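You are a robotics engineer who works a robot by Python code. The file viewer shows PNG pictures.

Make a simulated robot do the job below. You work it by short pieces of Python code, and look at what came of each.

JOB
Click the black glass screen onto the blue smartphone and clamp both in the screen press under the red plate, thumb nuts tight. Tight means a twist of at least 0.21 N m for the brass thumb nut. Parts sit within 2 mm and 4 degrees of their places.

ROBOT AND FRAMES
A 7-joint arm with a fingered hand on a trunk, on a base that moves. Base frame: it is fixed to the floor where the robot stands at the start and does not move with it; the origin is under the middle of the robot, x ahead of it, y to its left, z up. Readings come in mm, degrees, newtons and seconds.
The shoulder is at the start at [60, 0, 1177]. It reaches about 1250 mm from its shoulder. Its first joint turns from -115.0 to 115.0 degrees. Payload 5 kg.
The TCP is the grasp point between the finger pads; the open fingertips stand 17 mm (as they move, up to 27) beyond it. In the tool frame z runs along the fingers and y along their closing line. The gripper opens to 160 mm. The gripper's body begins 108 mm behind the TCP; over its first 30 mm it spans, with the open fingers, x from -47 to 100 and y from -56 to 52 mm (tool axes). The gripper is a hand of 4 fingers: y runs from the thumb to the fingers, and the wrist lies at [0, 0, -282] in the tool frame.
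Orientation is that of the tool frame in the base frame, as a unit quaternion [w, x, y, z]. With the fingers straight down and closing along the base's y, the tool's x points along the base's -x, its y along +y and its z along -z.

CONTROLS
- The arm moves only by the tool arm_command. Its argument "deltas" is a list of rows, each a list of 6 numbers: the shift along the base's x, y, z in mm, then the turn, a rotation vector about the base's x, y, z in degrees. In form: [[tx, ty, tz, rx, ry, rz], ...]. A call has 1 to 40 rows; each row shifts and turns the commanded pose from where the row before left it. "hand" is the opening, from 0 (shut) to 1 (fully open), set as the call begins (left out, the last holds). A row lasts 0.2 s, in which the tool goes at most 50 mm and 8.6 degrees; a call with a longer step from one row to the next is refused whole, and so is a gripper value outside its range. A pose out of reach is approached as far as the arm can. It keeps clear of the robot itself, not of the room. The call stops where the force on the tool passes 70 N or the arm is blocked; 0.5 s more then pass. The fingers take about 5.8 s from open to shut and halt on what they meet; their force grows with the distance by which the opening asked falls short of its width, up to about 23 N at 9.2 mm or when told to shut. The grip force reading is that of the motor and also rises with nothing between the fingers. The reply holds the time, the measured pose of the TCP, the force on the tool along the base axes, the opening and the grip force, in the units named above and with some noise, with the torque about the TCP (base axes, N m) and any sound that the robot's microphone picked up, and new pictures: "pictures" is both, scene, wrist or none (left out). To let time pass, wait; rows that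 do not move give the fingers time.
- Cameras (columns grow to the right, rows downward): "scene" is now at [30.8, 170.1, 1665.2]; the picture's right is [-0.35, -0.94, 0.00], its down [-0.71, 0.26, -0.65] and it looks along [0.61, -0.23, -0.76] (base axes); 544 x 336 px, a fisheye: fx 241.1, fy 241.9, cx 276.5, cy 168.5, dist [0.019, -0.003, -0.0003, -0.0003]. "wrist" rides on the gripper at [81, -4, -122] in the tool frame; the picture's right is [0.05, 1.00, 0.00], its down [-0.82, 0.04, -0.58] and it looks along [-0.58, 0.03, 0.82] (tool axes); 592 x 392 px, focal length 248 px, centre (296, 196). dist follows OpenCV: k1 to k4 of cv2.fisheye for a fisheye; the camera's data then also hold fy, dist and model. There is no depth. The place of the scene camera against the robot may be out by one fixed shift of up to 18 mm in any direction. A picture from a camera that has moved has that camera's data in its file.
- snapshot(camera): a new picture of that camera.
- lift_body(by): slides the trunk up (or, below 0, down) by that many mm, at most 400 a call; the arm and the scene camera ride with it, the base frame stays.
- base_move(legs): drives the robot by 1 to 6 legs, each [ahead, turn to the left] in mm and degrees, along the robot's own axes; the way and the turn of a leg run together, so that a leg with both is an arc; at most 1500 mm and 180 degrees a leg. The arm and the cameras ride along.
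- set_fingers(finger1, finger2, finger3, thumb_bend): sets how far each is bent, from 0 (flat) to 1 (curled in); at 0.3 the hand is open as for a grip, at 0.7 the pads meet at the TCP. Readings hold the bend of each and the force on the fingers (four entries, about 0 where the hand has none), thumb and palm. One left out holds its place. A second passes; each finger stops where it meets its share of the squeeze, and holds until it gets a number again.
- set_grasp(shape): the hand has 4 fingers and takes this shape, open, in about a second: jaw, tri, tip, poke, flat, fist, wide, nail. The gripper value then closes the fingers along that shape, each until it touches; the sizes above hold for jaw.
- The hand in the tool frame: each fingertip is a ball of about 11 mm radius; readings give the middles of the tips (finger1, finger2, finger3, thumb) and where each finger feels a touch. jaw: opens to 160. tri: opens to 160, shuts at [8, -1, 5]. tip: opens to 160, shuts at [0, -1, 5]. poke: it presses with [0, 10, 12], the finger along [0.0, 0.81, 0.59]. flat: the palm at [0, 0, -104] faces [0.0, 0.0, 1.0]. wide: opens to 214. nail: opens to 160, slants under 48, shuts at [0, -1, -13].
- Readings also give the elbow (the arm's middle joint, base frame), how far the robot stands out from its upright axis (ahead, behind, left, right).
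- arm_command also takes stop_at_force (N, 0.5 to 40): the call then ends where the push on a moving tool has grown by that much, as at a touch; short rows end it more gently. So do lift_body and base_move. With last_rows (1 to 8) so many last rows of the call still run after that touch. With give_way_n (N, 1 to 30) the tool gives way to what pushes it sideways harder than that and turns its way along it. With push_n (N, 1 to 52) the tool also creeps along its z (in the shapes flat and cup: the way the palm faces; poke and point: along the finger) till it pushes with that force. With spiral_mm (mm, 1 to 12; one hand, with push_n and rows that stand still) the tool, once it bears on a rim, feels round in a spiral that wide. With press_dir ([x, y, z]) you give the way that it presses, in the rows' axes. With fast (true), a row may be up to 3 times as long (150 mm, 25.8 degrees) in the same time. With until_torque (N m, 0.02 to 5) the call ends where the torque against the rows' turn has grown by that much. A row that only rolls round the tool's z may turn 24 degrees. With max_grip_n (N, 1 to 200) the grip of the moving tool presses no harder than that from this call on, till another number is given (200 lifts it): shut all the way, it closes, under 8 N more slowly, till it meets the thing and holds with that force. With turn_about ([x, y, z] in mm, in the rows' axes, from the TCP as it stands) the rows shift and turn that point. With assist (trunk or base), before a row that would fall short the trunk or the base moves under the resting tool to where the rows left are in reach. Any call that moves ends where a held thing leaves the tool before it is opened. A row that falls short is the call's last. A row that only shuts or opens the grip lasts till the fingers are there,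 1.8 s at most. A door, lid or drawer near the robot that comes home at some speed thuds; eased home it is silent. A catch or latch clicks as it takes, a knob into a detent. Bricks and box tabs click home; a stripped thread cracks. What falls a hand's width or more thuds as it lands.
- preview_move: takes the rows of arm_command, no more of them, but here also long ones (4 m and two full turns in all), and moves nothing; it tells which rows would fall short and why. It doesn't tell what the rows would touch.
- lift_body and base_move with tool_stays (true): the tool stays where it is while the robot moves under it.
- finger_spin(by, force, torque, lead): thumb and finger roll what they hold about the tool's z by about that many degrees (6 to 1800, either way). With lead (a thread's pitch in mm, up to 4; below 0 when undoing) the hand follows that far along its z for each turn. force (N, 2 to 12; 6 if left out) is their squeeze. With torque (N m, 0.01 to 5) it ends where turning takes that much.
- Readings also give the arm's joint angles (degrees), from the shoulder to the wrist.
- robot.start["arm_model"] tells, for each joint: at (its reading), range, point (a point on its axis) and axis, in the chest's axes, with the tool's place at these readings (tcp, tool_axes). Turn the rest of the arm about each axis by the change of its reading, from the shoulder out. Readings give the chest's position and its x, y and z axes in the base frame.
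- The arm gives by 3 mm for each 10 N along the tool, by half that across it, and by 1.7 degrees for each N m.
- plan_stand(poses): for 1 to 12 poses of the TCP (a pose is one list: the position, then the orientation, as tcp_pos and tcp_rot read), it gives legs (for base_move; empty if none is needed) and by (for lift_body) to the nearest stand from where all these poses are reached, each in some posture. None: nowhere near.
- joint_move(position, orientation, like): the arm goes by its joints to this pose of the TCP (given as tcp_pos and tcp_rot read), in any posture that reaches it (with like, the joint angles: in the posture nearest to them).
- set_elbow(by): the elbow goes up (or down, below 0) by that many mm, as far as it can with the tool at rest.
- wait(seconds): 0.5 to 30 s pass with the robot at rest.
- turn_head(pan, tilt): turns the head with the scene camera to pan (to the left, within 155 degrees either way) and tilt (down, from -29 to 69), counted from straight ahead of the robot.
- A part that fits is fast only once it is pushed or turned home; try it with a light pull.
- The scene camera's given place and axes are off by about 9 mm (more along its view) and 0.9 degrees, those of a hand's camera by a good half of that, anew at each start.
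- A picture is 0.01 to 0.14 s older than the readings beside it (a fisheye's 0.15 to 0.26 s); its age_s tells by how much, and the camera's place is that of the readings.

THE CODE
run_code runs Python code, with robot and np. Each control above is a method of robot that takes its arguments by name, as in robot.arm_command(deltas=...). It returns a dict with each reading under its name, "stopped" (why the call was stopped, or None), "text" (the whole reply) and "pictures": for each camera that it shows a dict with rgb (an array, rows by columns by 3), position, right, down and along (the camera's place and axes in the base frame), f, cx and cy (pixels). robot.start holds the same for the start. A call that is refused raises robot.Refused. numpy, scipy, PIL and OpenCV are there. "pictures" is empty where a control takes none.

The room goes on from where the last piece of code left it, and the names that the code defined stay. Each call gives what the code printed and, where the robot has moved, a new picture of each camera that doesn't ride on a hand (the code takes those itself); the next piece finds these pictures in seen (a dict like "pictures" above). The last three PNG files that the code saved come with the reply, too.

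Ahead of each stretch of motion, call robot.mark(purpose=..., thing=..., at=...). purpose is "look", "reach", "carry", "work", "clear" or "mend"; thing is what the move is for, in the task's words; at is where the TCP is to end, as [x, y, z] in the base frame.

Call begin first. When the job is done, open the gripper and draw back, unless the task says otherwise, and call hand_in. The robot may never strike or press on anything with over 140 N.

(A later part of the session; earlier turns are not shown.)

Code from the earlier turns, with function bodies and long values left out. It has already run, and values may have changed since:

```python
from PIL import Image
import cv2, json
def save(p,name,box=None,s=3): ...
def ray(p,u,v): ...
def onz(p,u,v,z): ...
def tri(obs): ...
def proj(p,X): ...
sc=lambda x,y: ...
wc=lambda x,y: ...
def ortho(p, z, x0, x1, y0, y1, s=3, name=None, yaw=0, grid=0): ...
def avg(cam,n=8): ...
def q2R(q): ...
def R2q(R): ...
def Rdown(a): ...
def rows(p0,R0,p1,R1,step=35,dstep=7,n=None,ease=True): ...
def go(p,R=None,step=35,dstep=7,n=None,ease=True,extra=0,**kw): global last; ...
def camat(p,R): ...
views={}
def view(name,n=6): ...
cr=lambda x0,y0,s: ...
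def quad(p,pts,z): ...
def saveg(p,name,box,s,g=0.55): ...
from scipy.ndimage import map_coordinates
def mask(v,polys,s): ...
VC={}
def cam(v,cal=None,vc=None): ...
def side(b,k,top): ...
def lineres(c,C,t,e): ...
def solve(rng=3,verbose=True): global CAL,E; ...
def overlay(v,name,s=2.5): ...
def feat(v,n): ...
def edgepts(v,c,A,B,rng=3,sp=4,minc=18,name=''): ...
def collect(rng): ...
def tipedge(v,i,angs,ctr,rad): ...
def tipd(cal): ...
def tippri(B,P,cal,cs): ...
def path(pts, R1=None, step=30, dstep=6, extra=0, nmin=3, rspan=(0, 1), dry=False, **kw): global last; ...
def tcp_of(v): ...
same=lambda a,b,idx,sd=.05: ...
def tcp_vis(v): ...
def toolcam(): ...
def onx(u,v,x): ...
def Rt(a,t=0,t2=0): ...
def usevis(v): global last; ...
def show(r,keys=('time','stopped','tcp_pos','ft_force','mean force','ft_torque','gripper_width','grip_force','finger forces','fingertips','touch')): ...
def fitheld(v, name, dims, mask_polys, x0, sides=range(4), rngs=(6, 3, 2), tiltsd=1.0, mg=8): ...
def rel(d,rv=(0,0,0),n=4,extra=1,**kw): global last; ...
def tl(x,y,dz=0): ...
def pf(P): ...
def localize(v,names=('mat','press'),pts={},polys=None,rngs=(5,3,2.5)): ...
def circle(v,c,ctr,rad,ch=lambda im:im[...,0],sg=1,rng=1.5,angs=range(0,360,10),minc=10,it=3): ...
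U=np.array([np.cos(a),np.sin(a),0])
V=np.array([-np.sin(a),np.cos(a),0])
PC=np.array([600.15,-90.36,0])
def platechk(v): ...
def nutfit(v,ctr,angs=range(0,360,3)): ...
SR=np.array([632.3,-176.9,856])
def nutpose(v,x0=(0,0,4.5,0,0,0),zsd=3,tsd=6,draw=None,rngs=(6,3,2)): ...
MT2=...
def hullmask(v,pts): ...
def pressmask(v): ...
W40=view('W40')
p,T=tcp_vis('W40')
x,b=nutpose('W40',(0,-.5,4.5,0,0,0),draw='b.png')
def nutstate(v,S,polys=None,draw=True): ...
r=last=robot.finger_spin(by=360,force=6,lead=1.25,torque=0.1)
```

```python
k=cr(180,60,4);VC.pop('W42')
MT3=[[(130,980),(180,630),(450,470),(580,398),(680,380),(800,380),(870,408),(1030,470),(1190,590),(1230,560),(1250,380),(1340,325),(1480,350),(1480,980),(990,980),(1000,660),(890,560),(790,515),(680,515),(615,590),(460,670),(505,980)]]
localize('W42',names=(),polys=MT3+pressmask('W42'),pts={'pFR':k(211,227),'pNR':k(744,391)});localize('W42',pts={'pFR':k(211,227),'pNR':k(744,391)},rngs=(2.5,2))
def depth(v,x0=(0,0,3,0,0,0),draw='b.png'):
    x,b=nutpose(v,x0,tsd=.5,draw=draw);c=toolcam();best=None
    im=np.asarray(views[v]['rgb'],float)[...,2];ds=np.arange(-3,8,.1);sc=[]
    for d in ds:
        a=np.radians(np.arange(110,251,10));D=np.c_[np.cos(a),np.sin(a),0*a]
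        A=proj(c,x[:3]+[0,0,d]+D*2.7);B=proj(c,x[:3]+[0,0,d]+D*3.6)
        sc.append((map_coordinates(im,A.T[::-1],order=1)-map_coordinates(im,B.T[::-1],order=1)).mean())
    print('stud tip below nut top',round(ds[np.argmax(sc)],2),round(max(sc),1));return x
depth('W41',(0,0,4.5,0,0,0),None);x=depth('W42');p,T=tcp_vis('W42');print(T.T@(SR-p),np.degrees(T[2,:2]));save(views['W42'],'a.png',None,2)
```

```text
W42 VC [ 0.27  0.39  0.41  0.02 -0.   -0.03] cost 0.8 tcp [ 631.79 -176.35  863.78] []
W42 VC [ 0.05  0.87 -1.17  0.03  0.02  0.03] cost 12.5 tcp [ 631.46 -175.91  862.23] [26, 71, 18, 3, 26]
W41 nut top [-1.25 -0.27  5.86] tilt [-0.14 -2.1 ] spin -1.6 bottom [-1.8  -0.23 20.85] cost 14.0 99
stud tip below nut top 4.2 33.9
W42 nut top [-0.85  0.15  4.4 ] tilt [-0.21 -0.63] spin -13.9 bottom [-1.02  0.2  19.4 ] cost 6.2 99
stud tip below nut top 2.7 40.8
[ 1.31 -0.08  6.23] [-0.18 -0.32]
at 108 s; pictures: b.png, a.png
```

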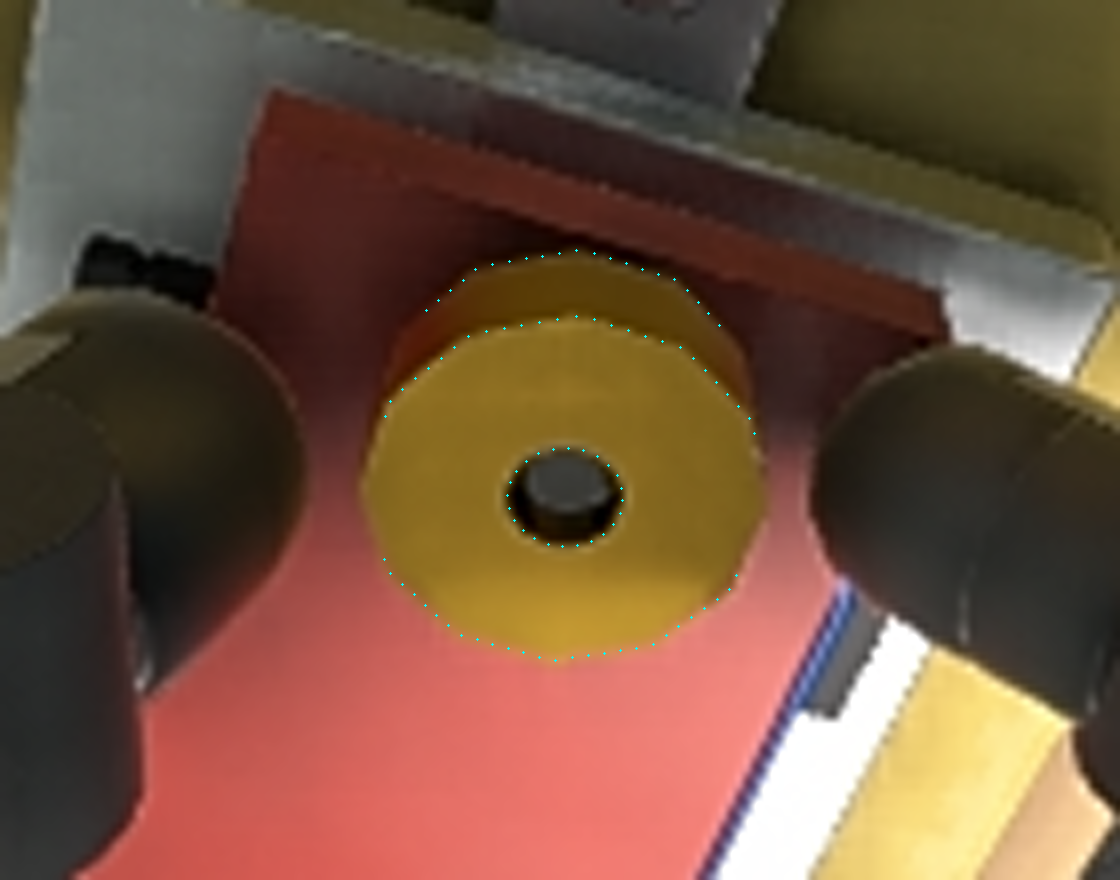

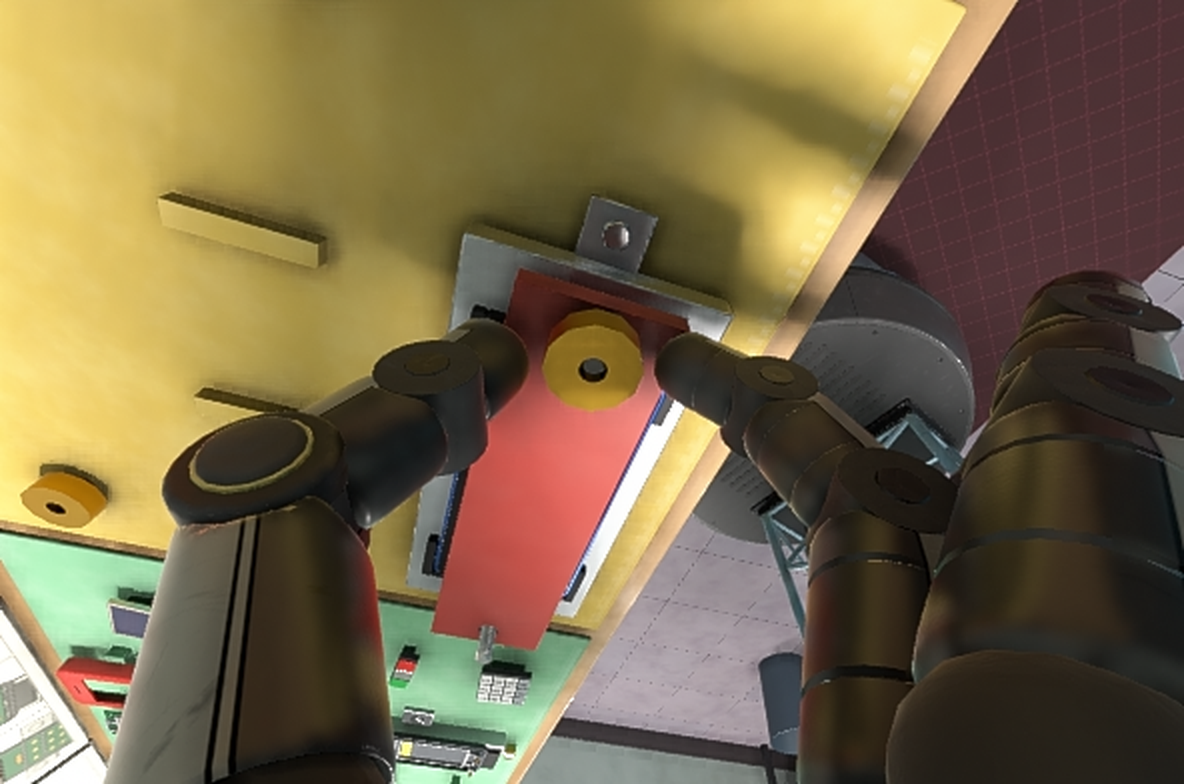

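```python
def roll(deg,rate=23.5,first=None,extra=0,**kw):
    # deg > 0: anticlockwise seen from above
    global last
    s=np.sign(deg);a=abs(deg);e=min(8,rate/2,a/2);n=int(np.ceil((a-2*e)/rate))
    L=[e]+([(a-2*e)/n]*n if n else [])+[e];D=[[0,0,0,0,0,float(s*x)] for x in L]
    if first is not None: D[0][:3]=[float(x) for x in first]
    last=robot.arm_command(deltas=D+[[0]*6]*extra,**kw);return last
def grip(n,rows=2,hand=0.08):
    global last
    last=robot.arm_command(deltas=[[0]*6]*rows,hand=hand,max_grip_n=n);return last
def loose(w=37):
    global last
    last=robot.arm_command(deltas=[[0]*6],hand=w/160);return last
K=('time','stopped','tcp_pos','ft_force','ft_torque','gripper_width','grip_force','finger forces','touch','joint angles')
def sh(r): 
    M=q2R(r['tcp_rot']).as_matrix();print({k:r.get(k) for k in K if r.get(k) is not None},'head',round(np.degrees(np.arctan2(M[1,1],M[0,1])),1),[l for l in r['text'].split('\n') if l.startswith('heard')])
sh(roll(286,first=(.3,-.6,0)))
sh(grip(7))
sh(roll(-286,until_torque=0.1))
view('W43');depth('W43');save(views['W43'],'a.png',(200,110,400,350),5)
```

```text
{'time': 111.8, 'tcp_pos': [631.3, -176.0, 862.3], 'ft_force': [0.4, -0.2, -0.1], 'ft_torque': [0.0, 0.02, -0.01], 'gripper_width': 36.0, 'grip_force': 0.0, 'finger forces': [0.0, 0.1, 0.0, 0.1, 0.0, 0.0], 'joint angles': [44.0, 45.4, 34.0, 113.7, -45.0, 34.5, -120.2]} head 140.9 []
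{'time': 113.3, 'tcp_pos': [631.4, -176.3, 861.9], 'ft_force': [0.4, -0.9, 0.6], 'ft_torque': [0.02, 0.02, 0.04], 'gripper_width': 23.3, 'grip_force': 7.3, 'finger forces': [0.0, 6.9, 0.0, 0.0, 7.5, 0.0], 'touch': [None, [0.4, 14.7, 6.0], None, [-0.4, -15.1, 4.3]], 'joint angles': [43.9, 45.5, 33.9, 113.7, -44.9, 34.4, -120.1]} head 140.6 []
{'time': 116.5, 'tcp_pos': [631.1, -176.6, 861.2], 'ft_force': [-1.1, 1.9, -1.3], 'ft_torque': [0.01, 0.01, 0.03], 'gripper_width': 23.3, 'grip_force': 7.1, 'finger forces': [0.0, 6.8, 0.0, 0.0, 7.5, 0.0], 'touch': [None, [0.6, 13.1, 6.1], None, [0.3, -13.5, 3.7]], 'joint angles': [-8.1, 45.0, -32.3, 113.5, 43.4, 34.2, 91.3]} head -145.2 []
W43 nut top [-1.88  0.12  4.77] tilt [-0.05 -0.55] spin 0.9 bottom [-2.02  0.14 19.77] cost 9.2 98
stud tip below nut top 1.7 70.9
at 117 s; pictures: scene, b.png, a.png
```

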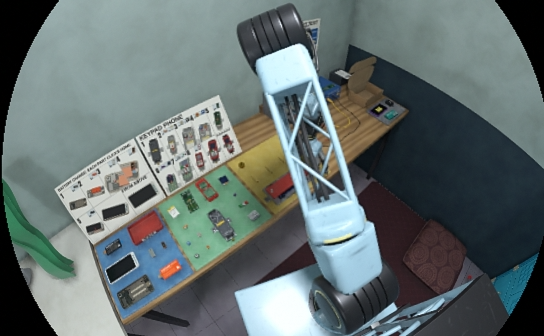

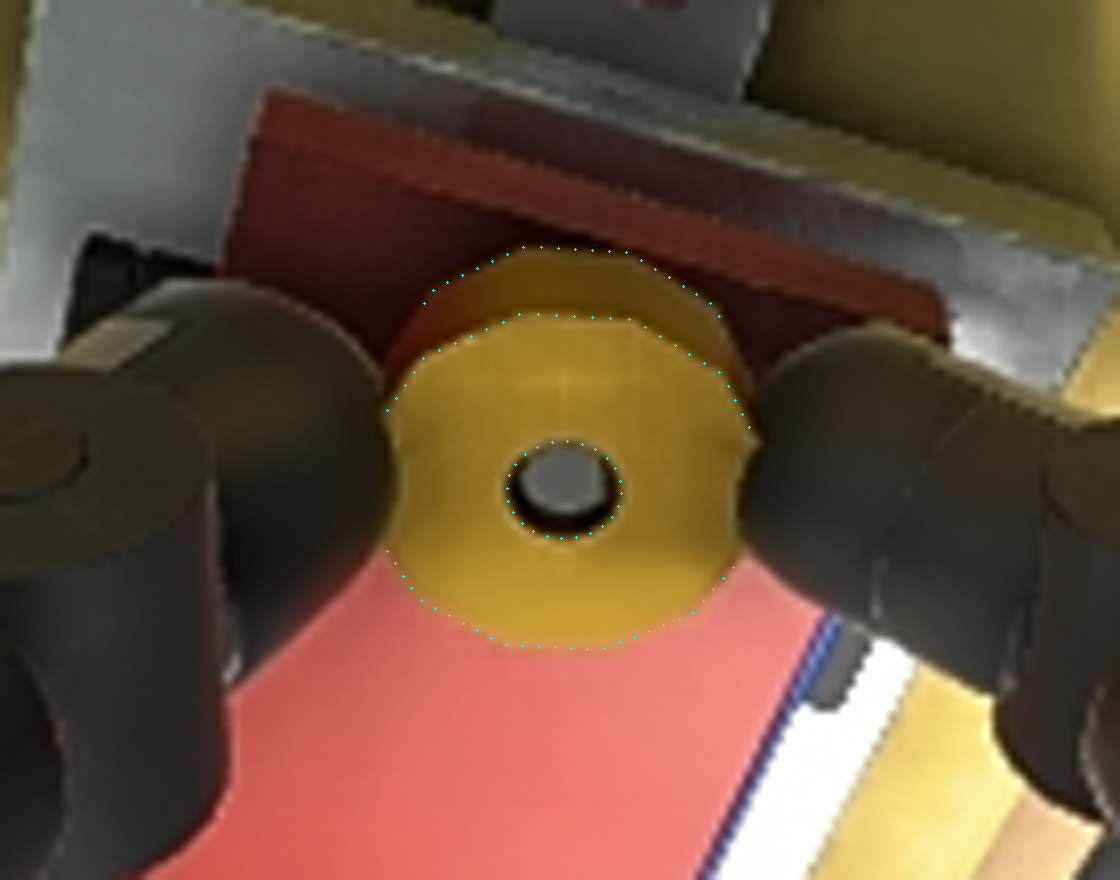

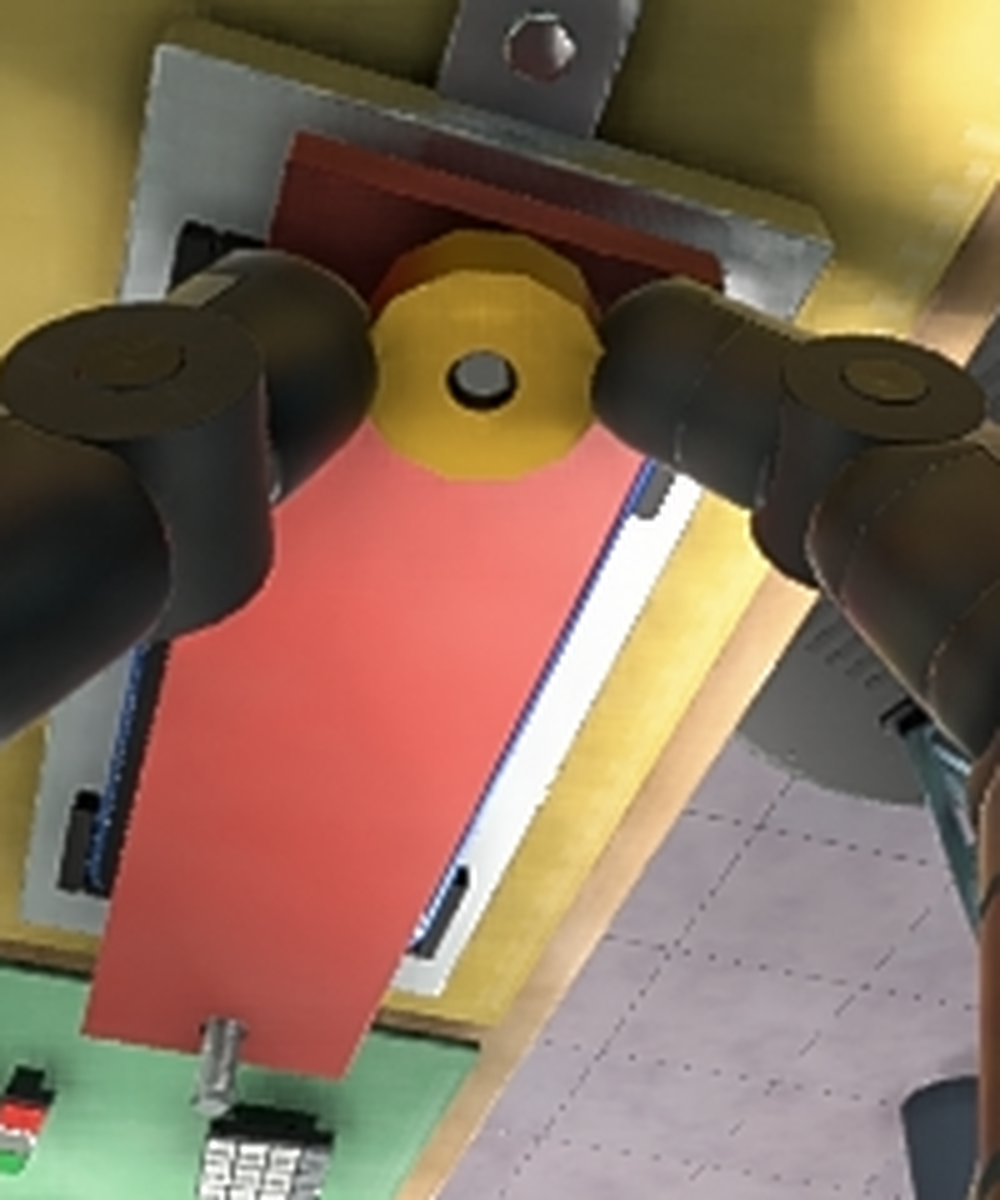

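```python
loose();sh(roll(270,first=(-.1,.2,0)))
sh(grip(7))
sh(roll(-270,until_torque=0.1))
view('W44');depth('W44');save(views['W44'],'a.png',(200,110,400,350),5)
```

```text
{'time': 121.1, 'tcp_pos': [631.5, -177.5, 861.9], 'ft_force': [-0.2, -0.7, -0.7], 'ft_torque': [0.01, -0.02, 0.05], 'gripper_width': 37.1, 'grip_force': 0.0, 'finger forces': [0.0, 0.0, 0.0, 0.0, 0.0, 0.0], 'joint angles': [41.2, 44.2, 30.3, 113.7, -40.8, 32.8, -107.6]} head 124.9 []
{'time': 122.4, 'tcp_pos': [631.6, -177.2, 862.4], 'ft_force': [-0.6, 0.4, 0.4], 'ft_torque': [0.01, 0.01, -0.03], 'gripper_width': 28.2, 'grip_force': 7.0, 'finger forces': [0.0, 5.8, 0.0, 0.0, 5.5, 0.0], 'touch': [None, [1.3, 14.4, 6.0], None, [-0.8, -14.7, 3.2]], 'joint angles': [41.1, 44.2, 30.2, 113.7, -40.7, 32.7, -107.3]} head 124.6 []
{'time': 125.5, 'tcp_pos': [631.9, -177.1, 862.4], 'ft_force': [0.1, 0.6, 0.1], 'ft_torque': [0.02, 0.0, 0.03], 'gripper_width': 26.9, 'grip_force': 6.9, 'finger forces': [0.1, 4.9, 0.0, 0.1, 5.3, 0.1], 'touch': [None, [1.0, 15.7, 6.0], None, [-1.3, -14.4, 3.5]], 'joint angles': [-8.5, 45.1, -32.6, 113.4, 43.4, 34.3, 91.8]} head -145.7 []
W44 nut top [-1.84  0.13  6.21] tilt [-0.16 -0.69] spin -11.2 bottom [-2.02  0.17 21.21] cost 17.5 89
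stud tip below nut top 1.0 90.6
at 125 s; pictures: scene, b.png, a.png
```

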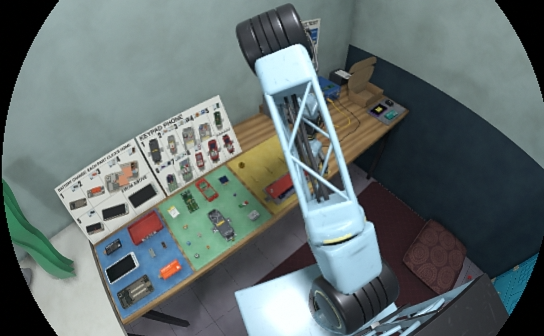

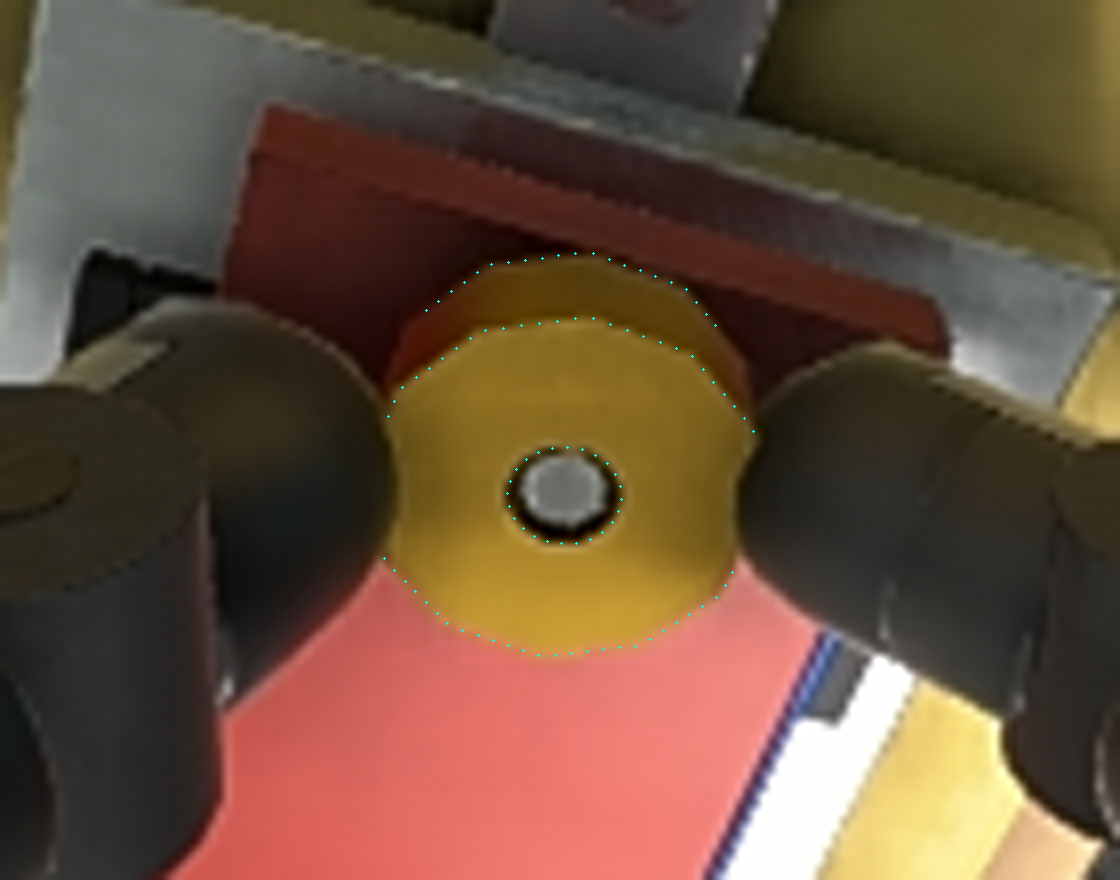

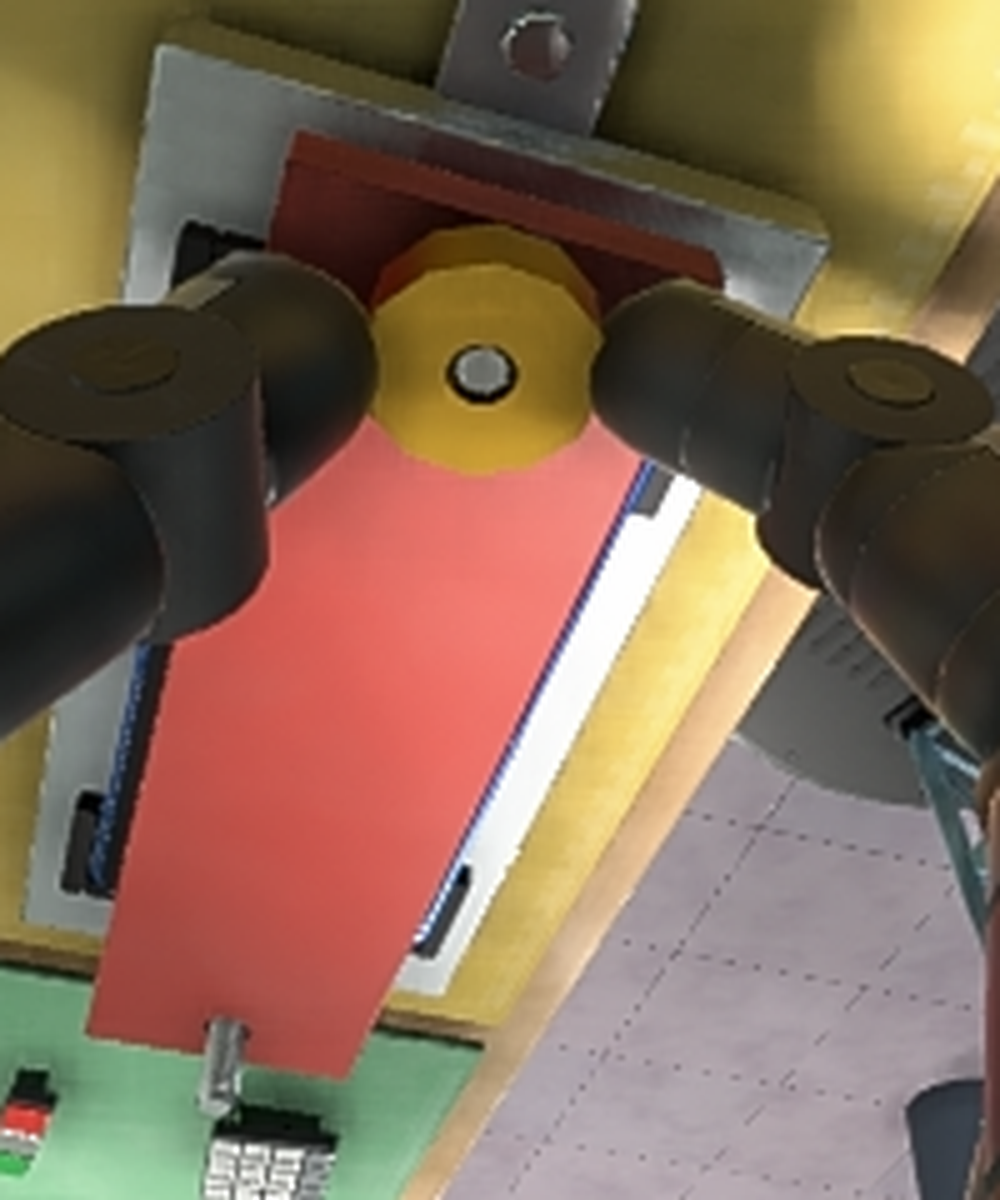

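```python
loose();sh(roll(270,first=(0,0,-.4)))
sh(grip(10))
sh(roll(-270,rate=14,until_torque=0.1))
view('W45');depth('W45',(0,0,4.5,0,0,0));save(views['W45'],'a.png',(200,110,400,350),5)
```

```text
{'time': 130.2, 'tcp_pos': [630.8, -175.1, 862.3], 'ft_force': [0.0, 1.1, 1.0], 'ft_torque': [-0.01, 0.01, -0.01], 'gripper_width': 36.9, 'grip_force': 0.0, 'finger forces': [0.0, 0.1, 0.0, 0.0, 0.0, 0.1], 'joint angles': [41.3, 44.2, 30.3, 113.8, -40.8, 32.4, -107.6]} head 124.9 []
{'time': 131.7, 'tcp_pos': [630.7, -175.5, 861.8], 'ft_force': [-0.7, -0.4, -0.4], 'ft_torque': [0.02, -0.02, -0.01], 'gripper_width': 26.0, 'grip_force': 10.0, 'finger forces': [0.1, 8.1, 0.0, 0.0, 8.5, 0.0], 'touch': [None, [-2.7, 14.4, 6.5], None, [1.8, -14.8, 3.1]], 'joint angles': [41.3, 44.3, 30.3, 113.8, -40.7, 32.4, -107.6]} head 124.8 []
{'time': 136.4, 'tcp_pos': [631.0, -177.5, 861.0], 'ft_force': [1.8, 2.8, -0.3], 'ft_torque': [0.04, -0.02, 0.06], 'gripper_width': 25.4, 'grip_force': 10.3, 'finger forces': [0.0, 7.4, 0.0, 0.0, 9.3, 0.0], 'touch': [None, [-2.4, 15.0, 6.7], None, [2.1, -14.7, 4.3]], 'joint angles': [-8.2, 45.1, -32.3, 113.5, 43.3, 34.0, 91.4]} head -145.3 []
W45 nut top [-1.64  0.11  6.51] tilt [-0.08 -1.02] spin -7.9 bottom [-1.9   0.14 21.51] cost 16.2 79
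stud tip below nut top -0.2 115.9
at 136 s; pictures: scene, b.png, a.png
```

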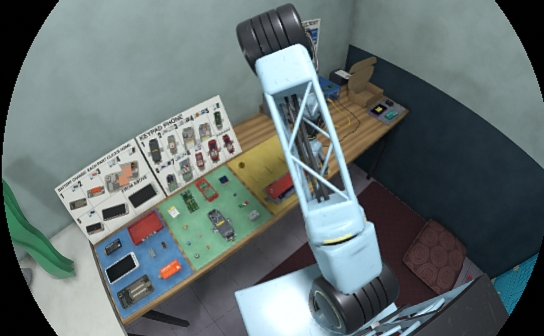

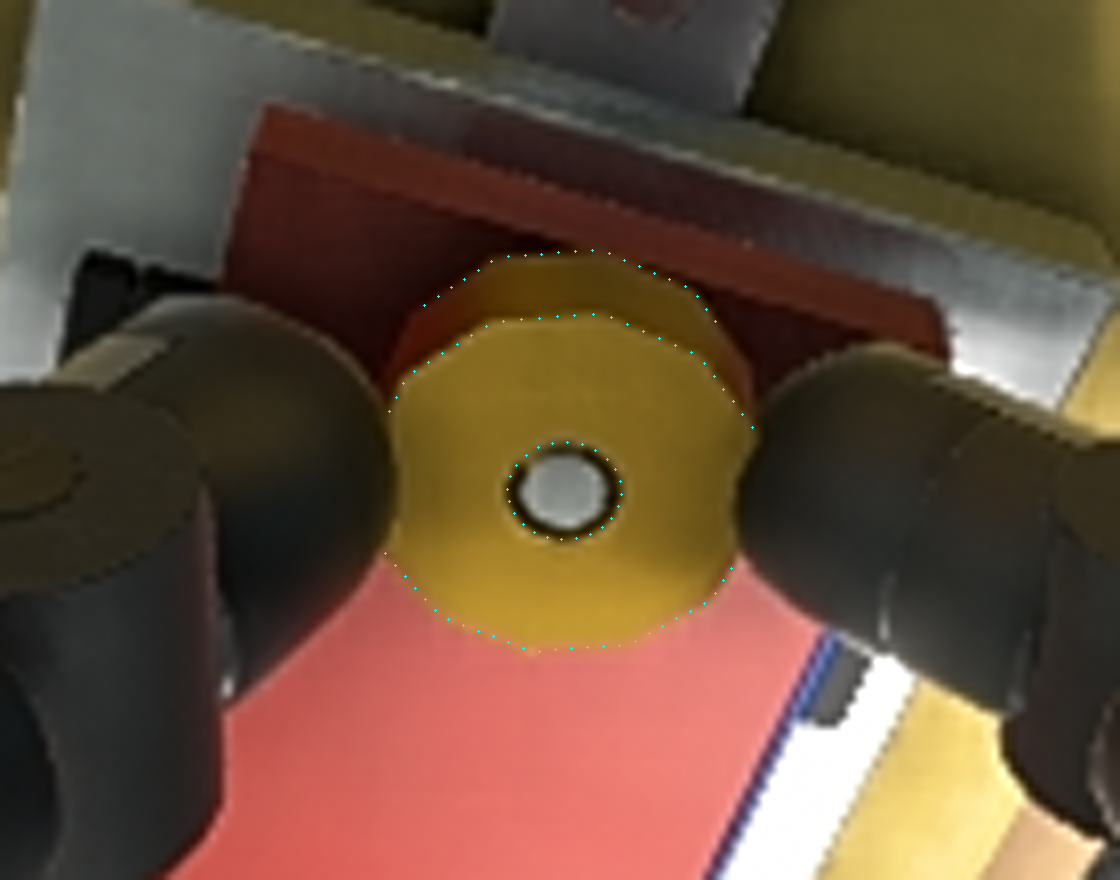

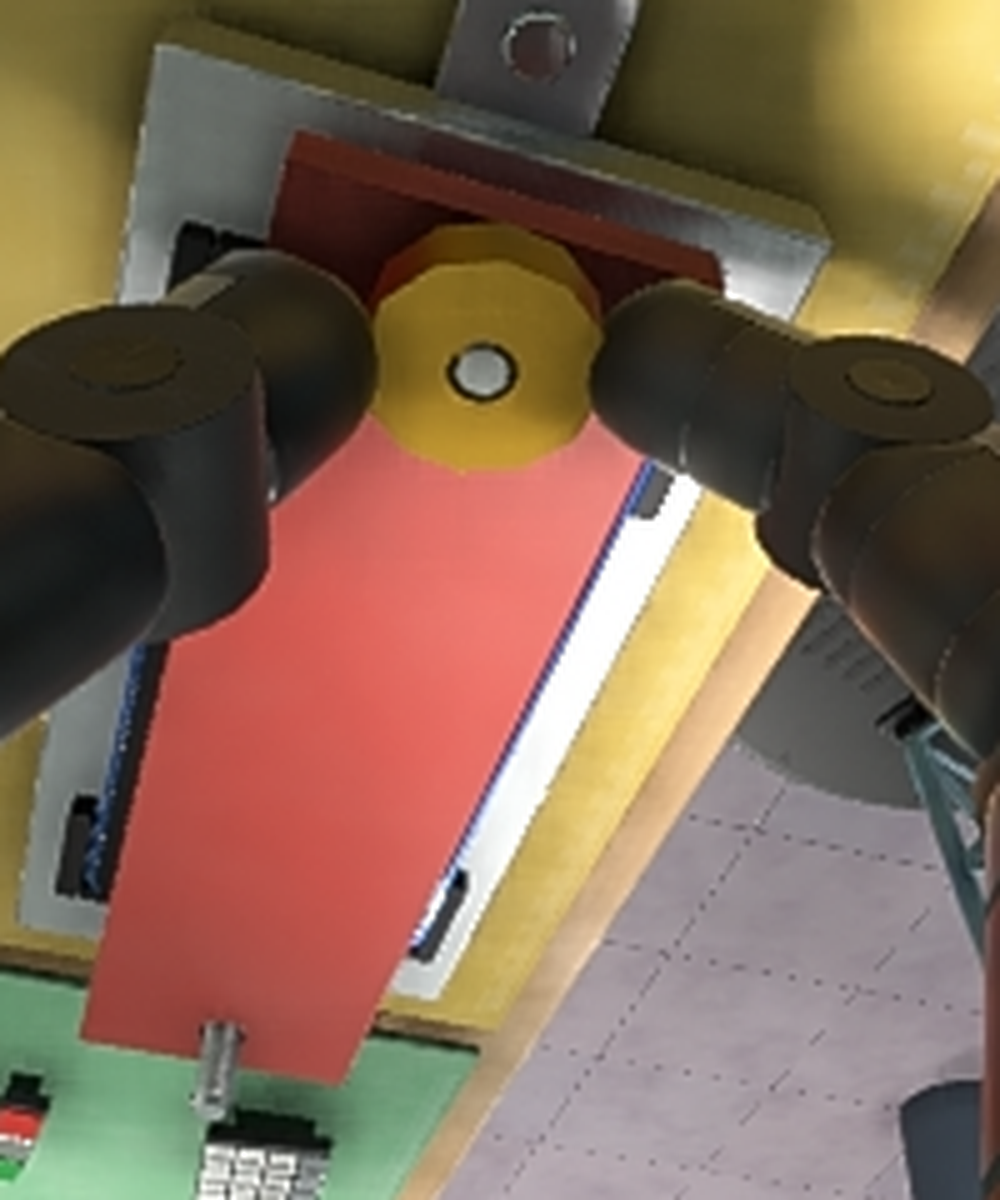

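```python
loose();sh(roll(278,first=(.2,.3,-.2)))
sh(grip(18,rows=3))
sh(roll(-120,rate=6,until_torque=0.14))
view('W46');depth('W46',(0,0,4.5,0,0,0));save(views['W46'],'a.png',None,2)
```

```text
{'time': 141.2, 'tcp_pos': [630.9, -175.7, 862.0], 'ft_force': [-0.3, -0.5, 0.5], 'ft_torque': [-0.02, 0.03, 0.01], 'gripper_width': 35.4, 'grip_force': 0.1, 'finger forces': [0.0, 0.1, 0.0, 0.0, 0.0, 0.0], 'joint angles': [42.7, 44.9, 32.2, 113.7, -42.9, 33.4, -114.0]} head 133.0 []
{'time': 142.9, 'tcp_pos': [631.1, -175.9, 861.7], 'ft_force': [1.8, 1.0, -0.6], 'ft_torque': [0.02, 0.02, -0.02], 'gripper_width': 23.7, 'grip_force': 17.8, 'finger forces': [0.1, 15.9, 0.0, 0.0, 16.6, 0.0], 'touch': [None, [1.9, 16.8, 6.9], None, [-0.1, -14.4, 4.2]], 'joint angles': [42.6, 44.9, 32.1, 113.6, -42.8, 33.4, -113.8]} head 132.7 []
{'time': 147.5, 'tcp_pos': [631.3, -177.6, 861.2], 'ft_force': [-3.0, -1.2, -0.2], 'ft_torque': [0.0, -0.01, 0.02], 'gripper_width': 23.5, 'grip_force': 17.7, 'finger forces': [0.0, 15.2, 0.0, 0.1, 18.4, 0.0], 'touch': [None, [0.5, 15.3, 6.2], None, [-2.1, -14.9, 3.9]], 'joint angles': [20.3, 40.1, 3.9, 113.4, -5.8, 26.7, -24.7]} head 12.5 []
W46 nut top [-1.07  0.12  6.27] tilt [ 0.02 -1.67] spin -6.6 bottom [-1.5   0.11 21.26] cost 21.0 86
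stud tip below nut top -0.5 78.2
at 147 s; pictures: scene, b.png, a.png
```

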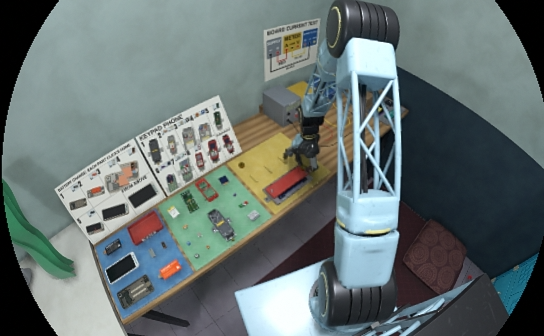

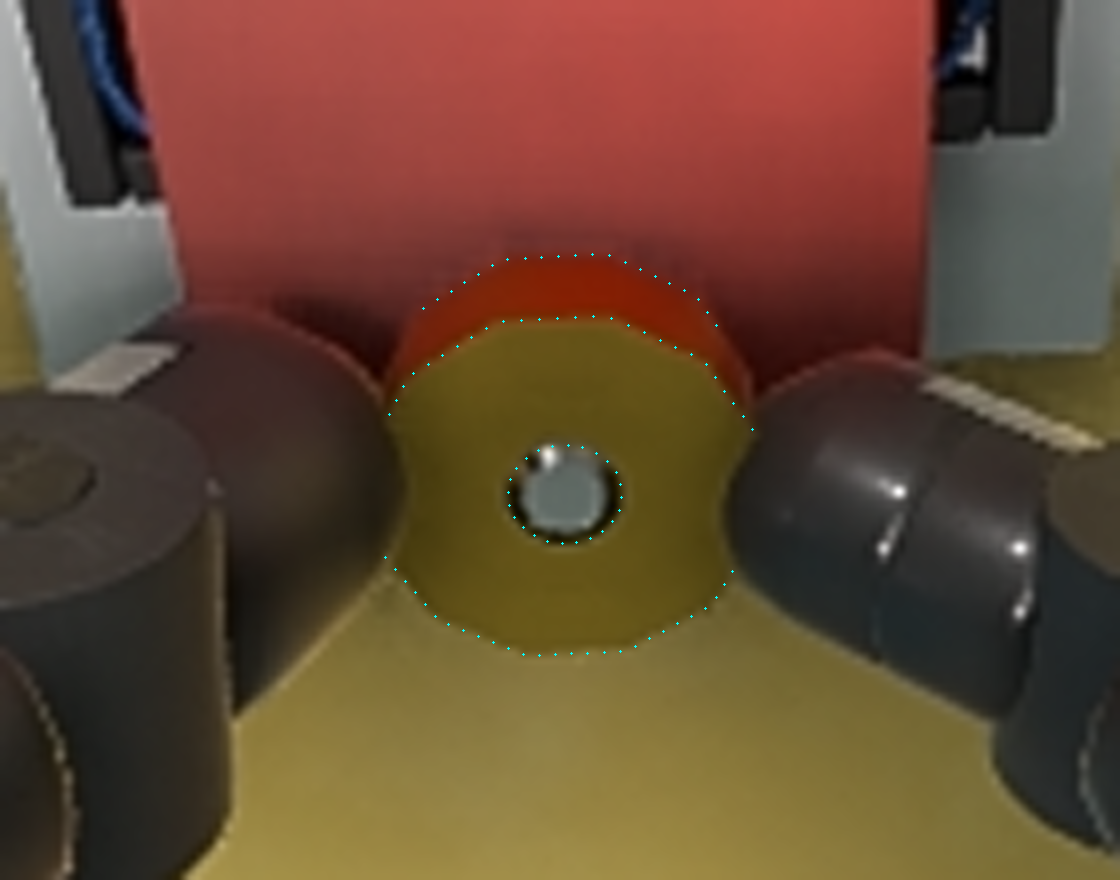

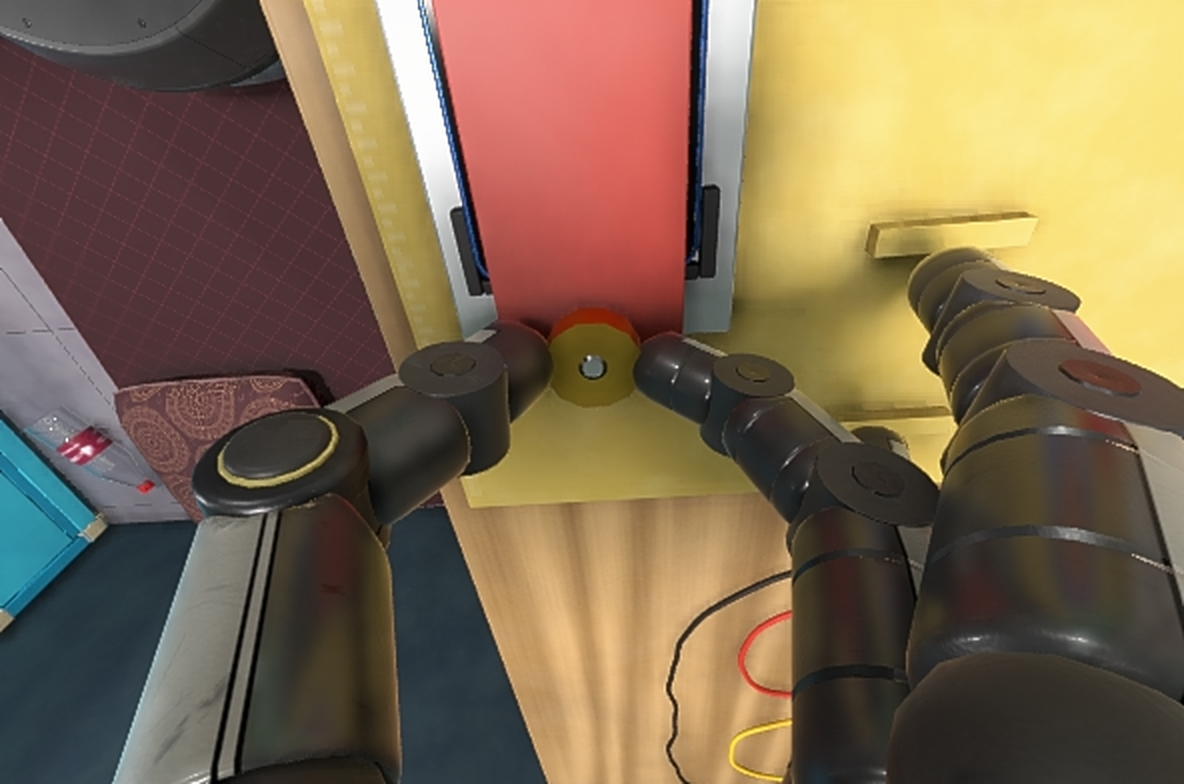

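```python
def platez(v,polys):
    localize(v,polys=polys+pressmask(v));c=cam(v);im=np.asarray(views[v]['rgb'],float);f=im[...,0]-im[...,2]
    for vv in np.arange(-85,90,12):
        us=[];ok=True
        for sg in(-1,1):
            u=np.arange(26,32,.1);acc=[]
            for dv in np.arange(-5,5.1,1):
                G=proj(c,PC+U*(sg*u)[:,None]+V*(vv+dv)+[0,0,841])
                if G[:,1].min()<1 or G[:,1].max()>390: ok=False
                acc.append(map_coordinates(im[...,0],G.T[::-1],order=1,mode='nearest'))
            pr=np.mean(acc,0);g=pr[:-8]-pr[8:];w=np.clip(g-.6*g.max(),0,None);us.append(sg*(w@u[4:-4])/max(w.sum(),1e-6))
        if ok: print(vv,np.round(us,2),'z',round(c['position'][2]-(c['position'][2]-841)*58/(us[1]-us[0]),1))
platez('W41',MT2);platez('W46',MT2)
```

```text
W41 VC [ 1.18 -0.09  0.31  0.09  0.1   0.02] cost 8.5 tcp [ 632.58 -176.29  865.59] [45, 25, 45, 36, 5]
-85 [-28.89  27.96] z 838.1
-73 [-28.99  29.41] z 842.0
-61 [-28.97  29.5 ] z 842.2
-49 [-28.9   29.27] z 841.4
-37 [-28.84  29.25] z 841.2
-25 [-28.78  29.29] z 841.2
W46 VC [ 1.4   0.18  0.66  0.05 -0.02 -0.01] cost 10.7 tcp [ 631.9  -175.92  861.93] [45, 29, 40, 41]
-85 [-28.7   28.87] z 839.9
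-73 [-29.41  29.02] z 842.0
-61 [-29.19  29.21] z 842.0
-49 [-29.14  29.24] z 841.9
-37 [-29.07  29.26] z 841.8
-25 [-28.98  29.3 ] z 841.7
-13 [-28.86  29.34] z 841.5
at 147 s; pictures: none, as the robot has not moved
```

```python
sh(roll(-155,rate=6,first=(-.1,-.1,0),until_torque=0.14))
view('W47');depth('W47',(0,0,5,0,0,0));save(views['W47'],'a.png',None,2)
```

```text
{'time': 153.7, 'tcp_pos': [632.7, -175.9, 860.6], 'ft_force': [-0.3, -2.5, -0.4], 'ft_torque': [-0.03, 0.03, 0.02], 'gripper_width': 23.2, 'grip_force': 17.9, 'finger forces': [0.1, 16.7, 0.2, 0.1, 15.4, 0.1], 'touch': [None, [1.0, 14.8, 6.2], None, [-0.7, -13.9, 5.3]], 'joint angles': [-7.6, 44.8, -31.5, 113.5, 42.7, 33.7, 88.7]} head -142.0 []
W47 nut top [-1.62  0.53  6.81] tilt [-0.13 -1.29] spin -8.1 bottom [-1.96  0.56 21.81] cost 21.2 86
stud tip below nut top -0.6 108.5
at 154 s; pictures: scene, b.png, a.png
```

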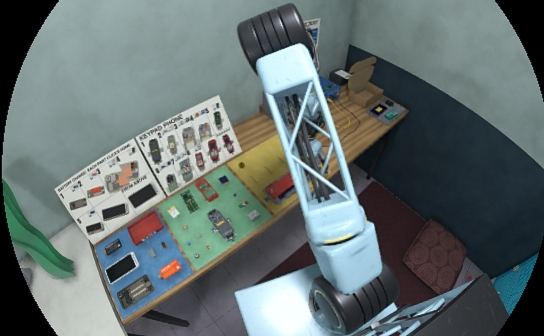

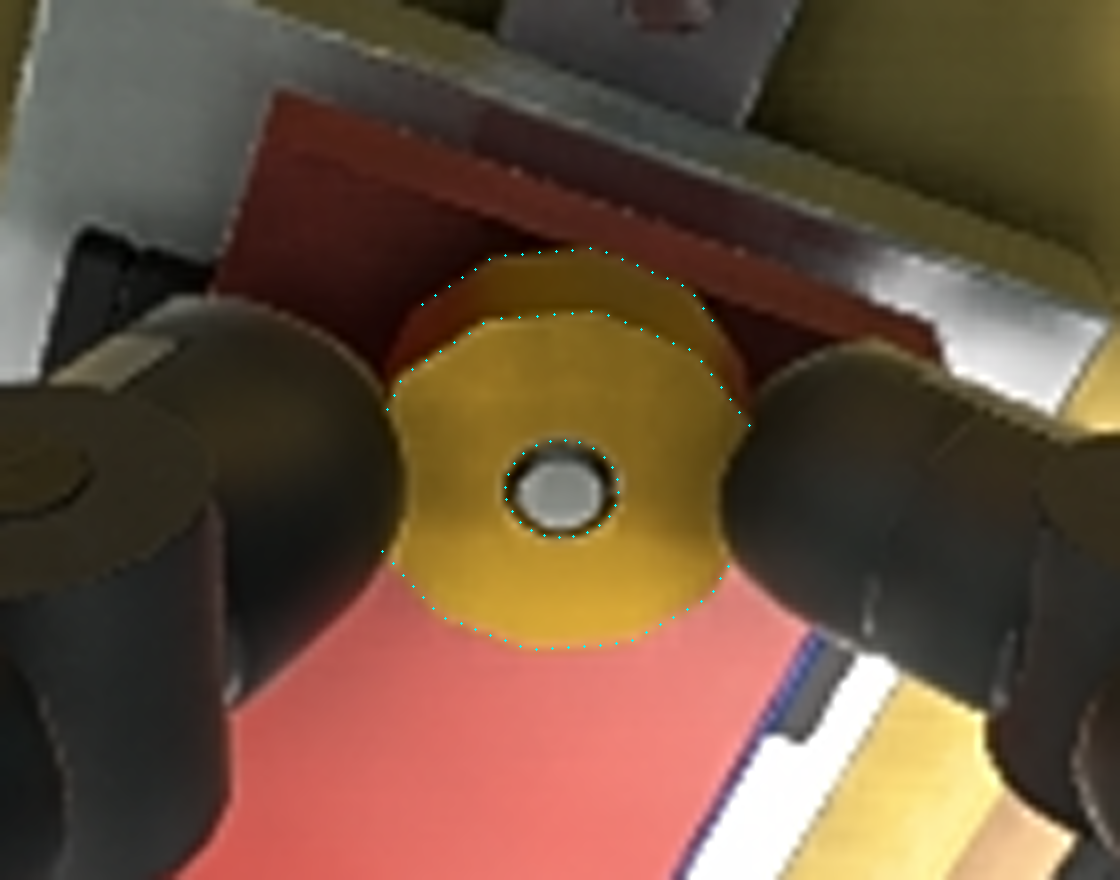

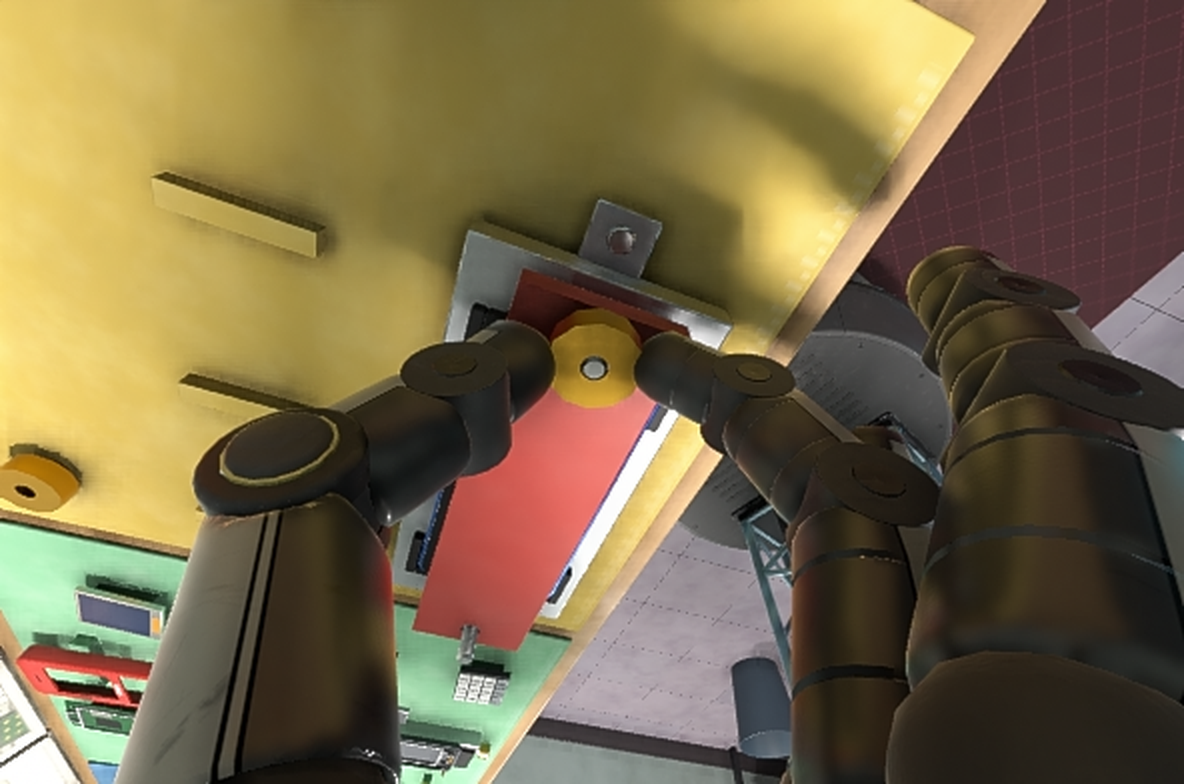

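```python
ims=[]
for v,(cx,cy) in(('W42',(243,320)),('W45',(243,321)),('W47',(234,320))):
    ims.append(cv2.resize(np.asarray(views[v]['rgb'])[cy-25:cy+20,cx-35:cx+45],None,fx=8,fy=8,interpolation=cv2.INTER_CUBIC))
Image.fromarray(np.vstack(ims)).save('a.png')
ims=[]
for v in('W42','W43','W44','W45','W46','W47'):
    ims.append(cv2.resize(np.asarray(views[v]['rgb'])[172:197,285:310],None,fx=14,fy=14,interpolation=cv2.INTER_CUBIC))
Image.fromarray(np.vstack([np.hstack(ims[:3]),np.hstack(ims[3:])])).save('b.png')
tc=toolcam()
for v,z in(('W43',4.3),('W44',5.5),('W45',6),('W46',6),('W47',6.3)):
    a=circle(v,tc,[-1.3,0.1,z],4.25,ch=lambda im:im[...,0]-im[...,2],rng=1.2,minc=8);b=circle(v,tc,[-1.3,0.1,z],3.1,ch=lambda im:im[...,2],sg=-1,rng=1.2,minc=8)
    print(v,a,b,'tip below top',round((b[0][0]-a[0][0])/.63,2))
```

```text
W43 (array([-1.56,  0.09,  4.3 ]), np.float64(4.08), 36) (array([-0.85,  0.11,  4.3 ]), np.float64(2.88), 36) tip below top 1.12
W44 (array([-1.4 ,  0.08,  5.5 ]), np.float64(4.04), 36) (array([-0.9 ,  0.05,  5.5 ]), np.float64(3.07), 36) tip below top 0.8
W45 (array([-1.41,  0.08,  6.  ]), np.float64(4.07), 36) (array([-1.4,  0.1,  6. ]), np.float64(3.15), 36) tip below top 0.02
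W46 (array([-0.85,  0.08,  6.  ]), np.float64(4.17), 36) (array([-1.08,  0.07,  6.  ]), np.float64(3.18), 30) tip below top -0.36
W47 (array([-1.25,  0.51,  6.3 ]), np.float64(4.11), 36) (array([-1.79,  0.47,  6.3 ]), np.float64(3.09), 36) tip below top -0.86
at 154 s; pictures: a.png, b.png
```

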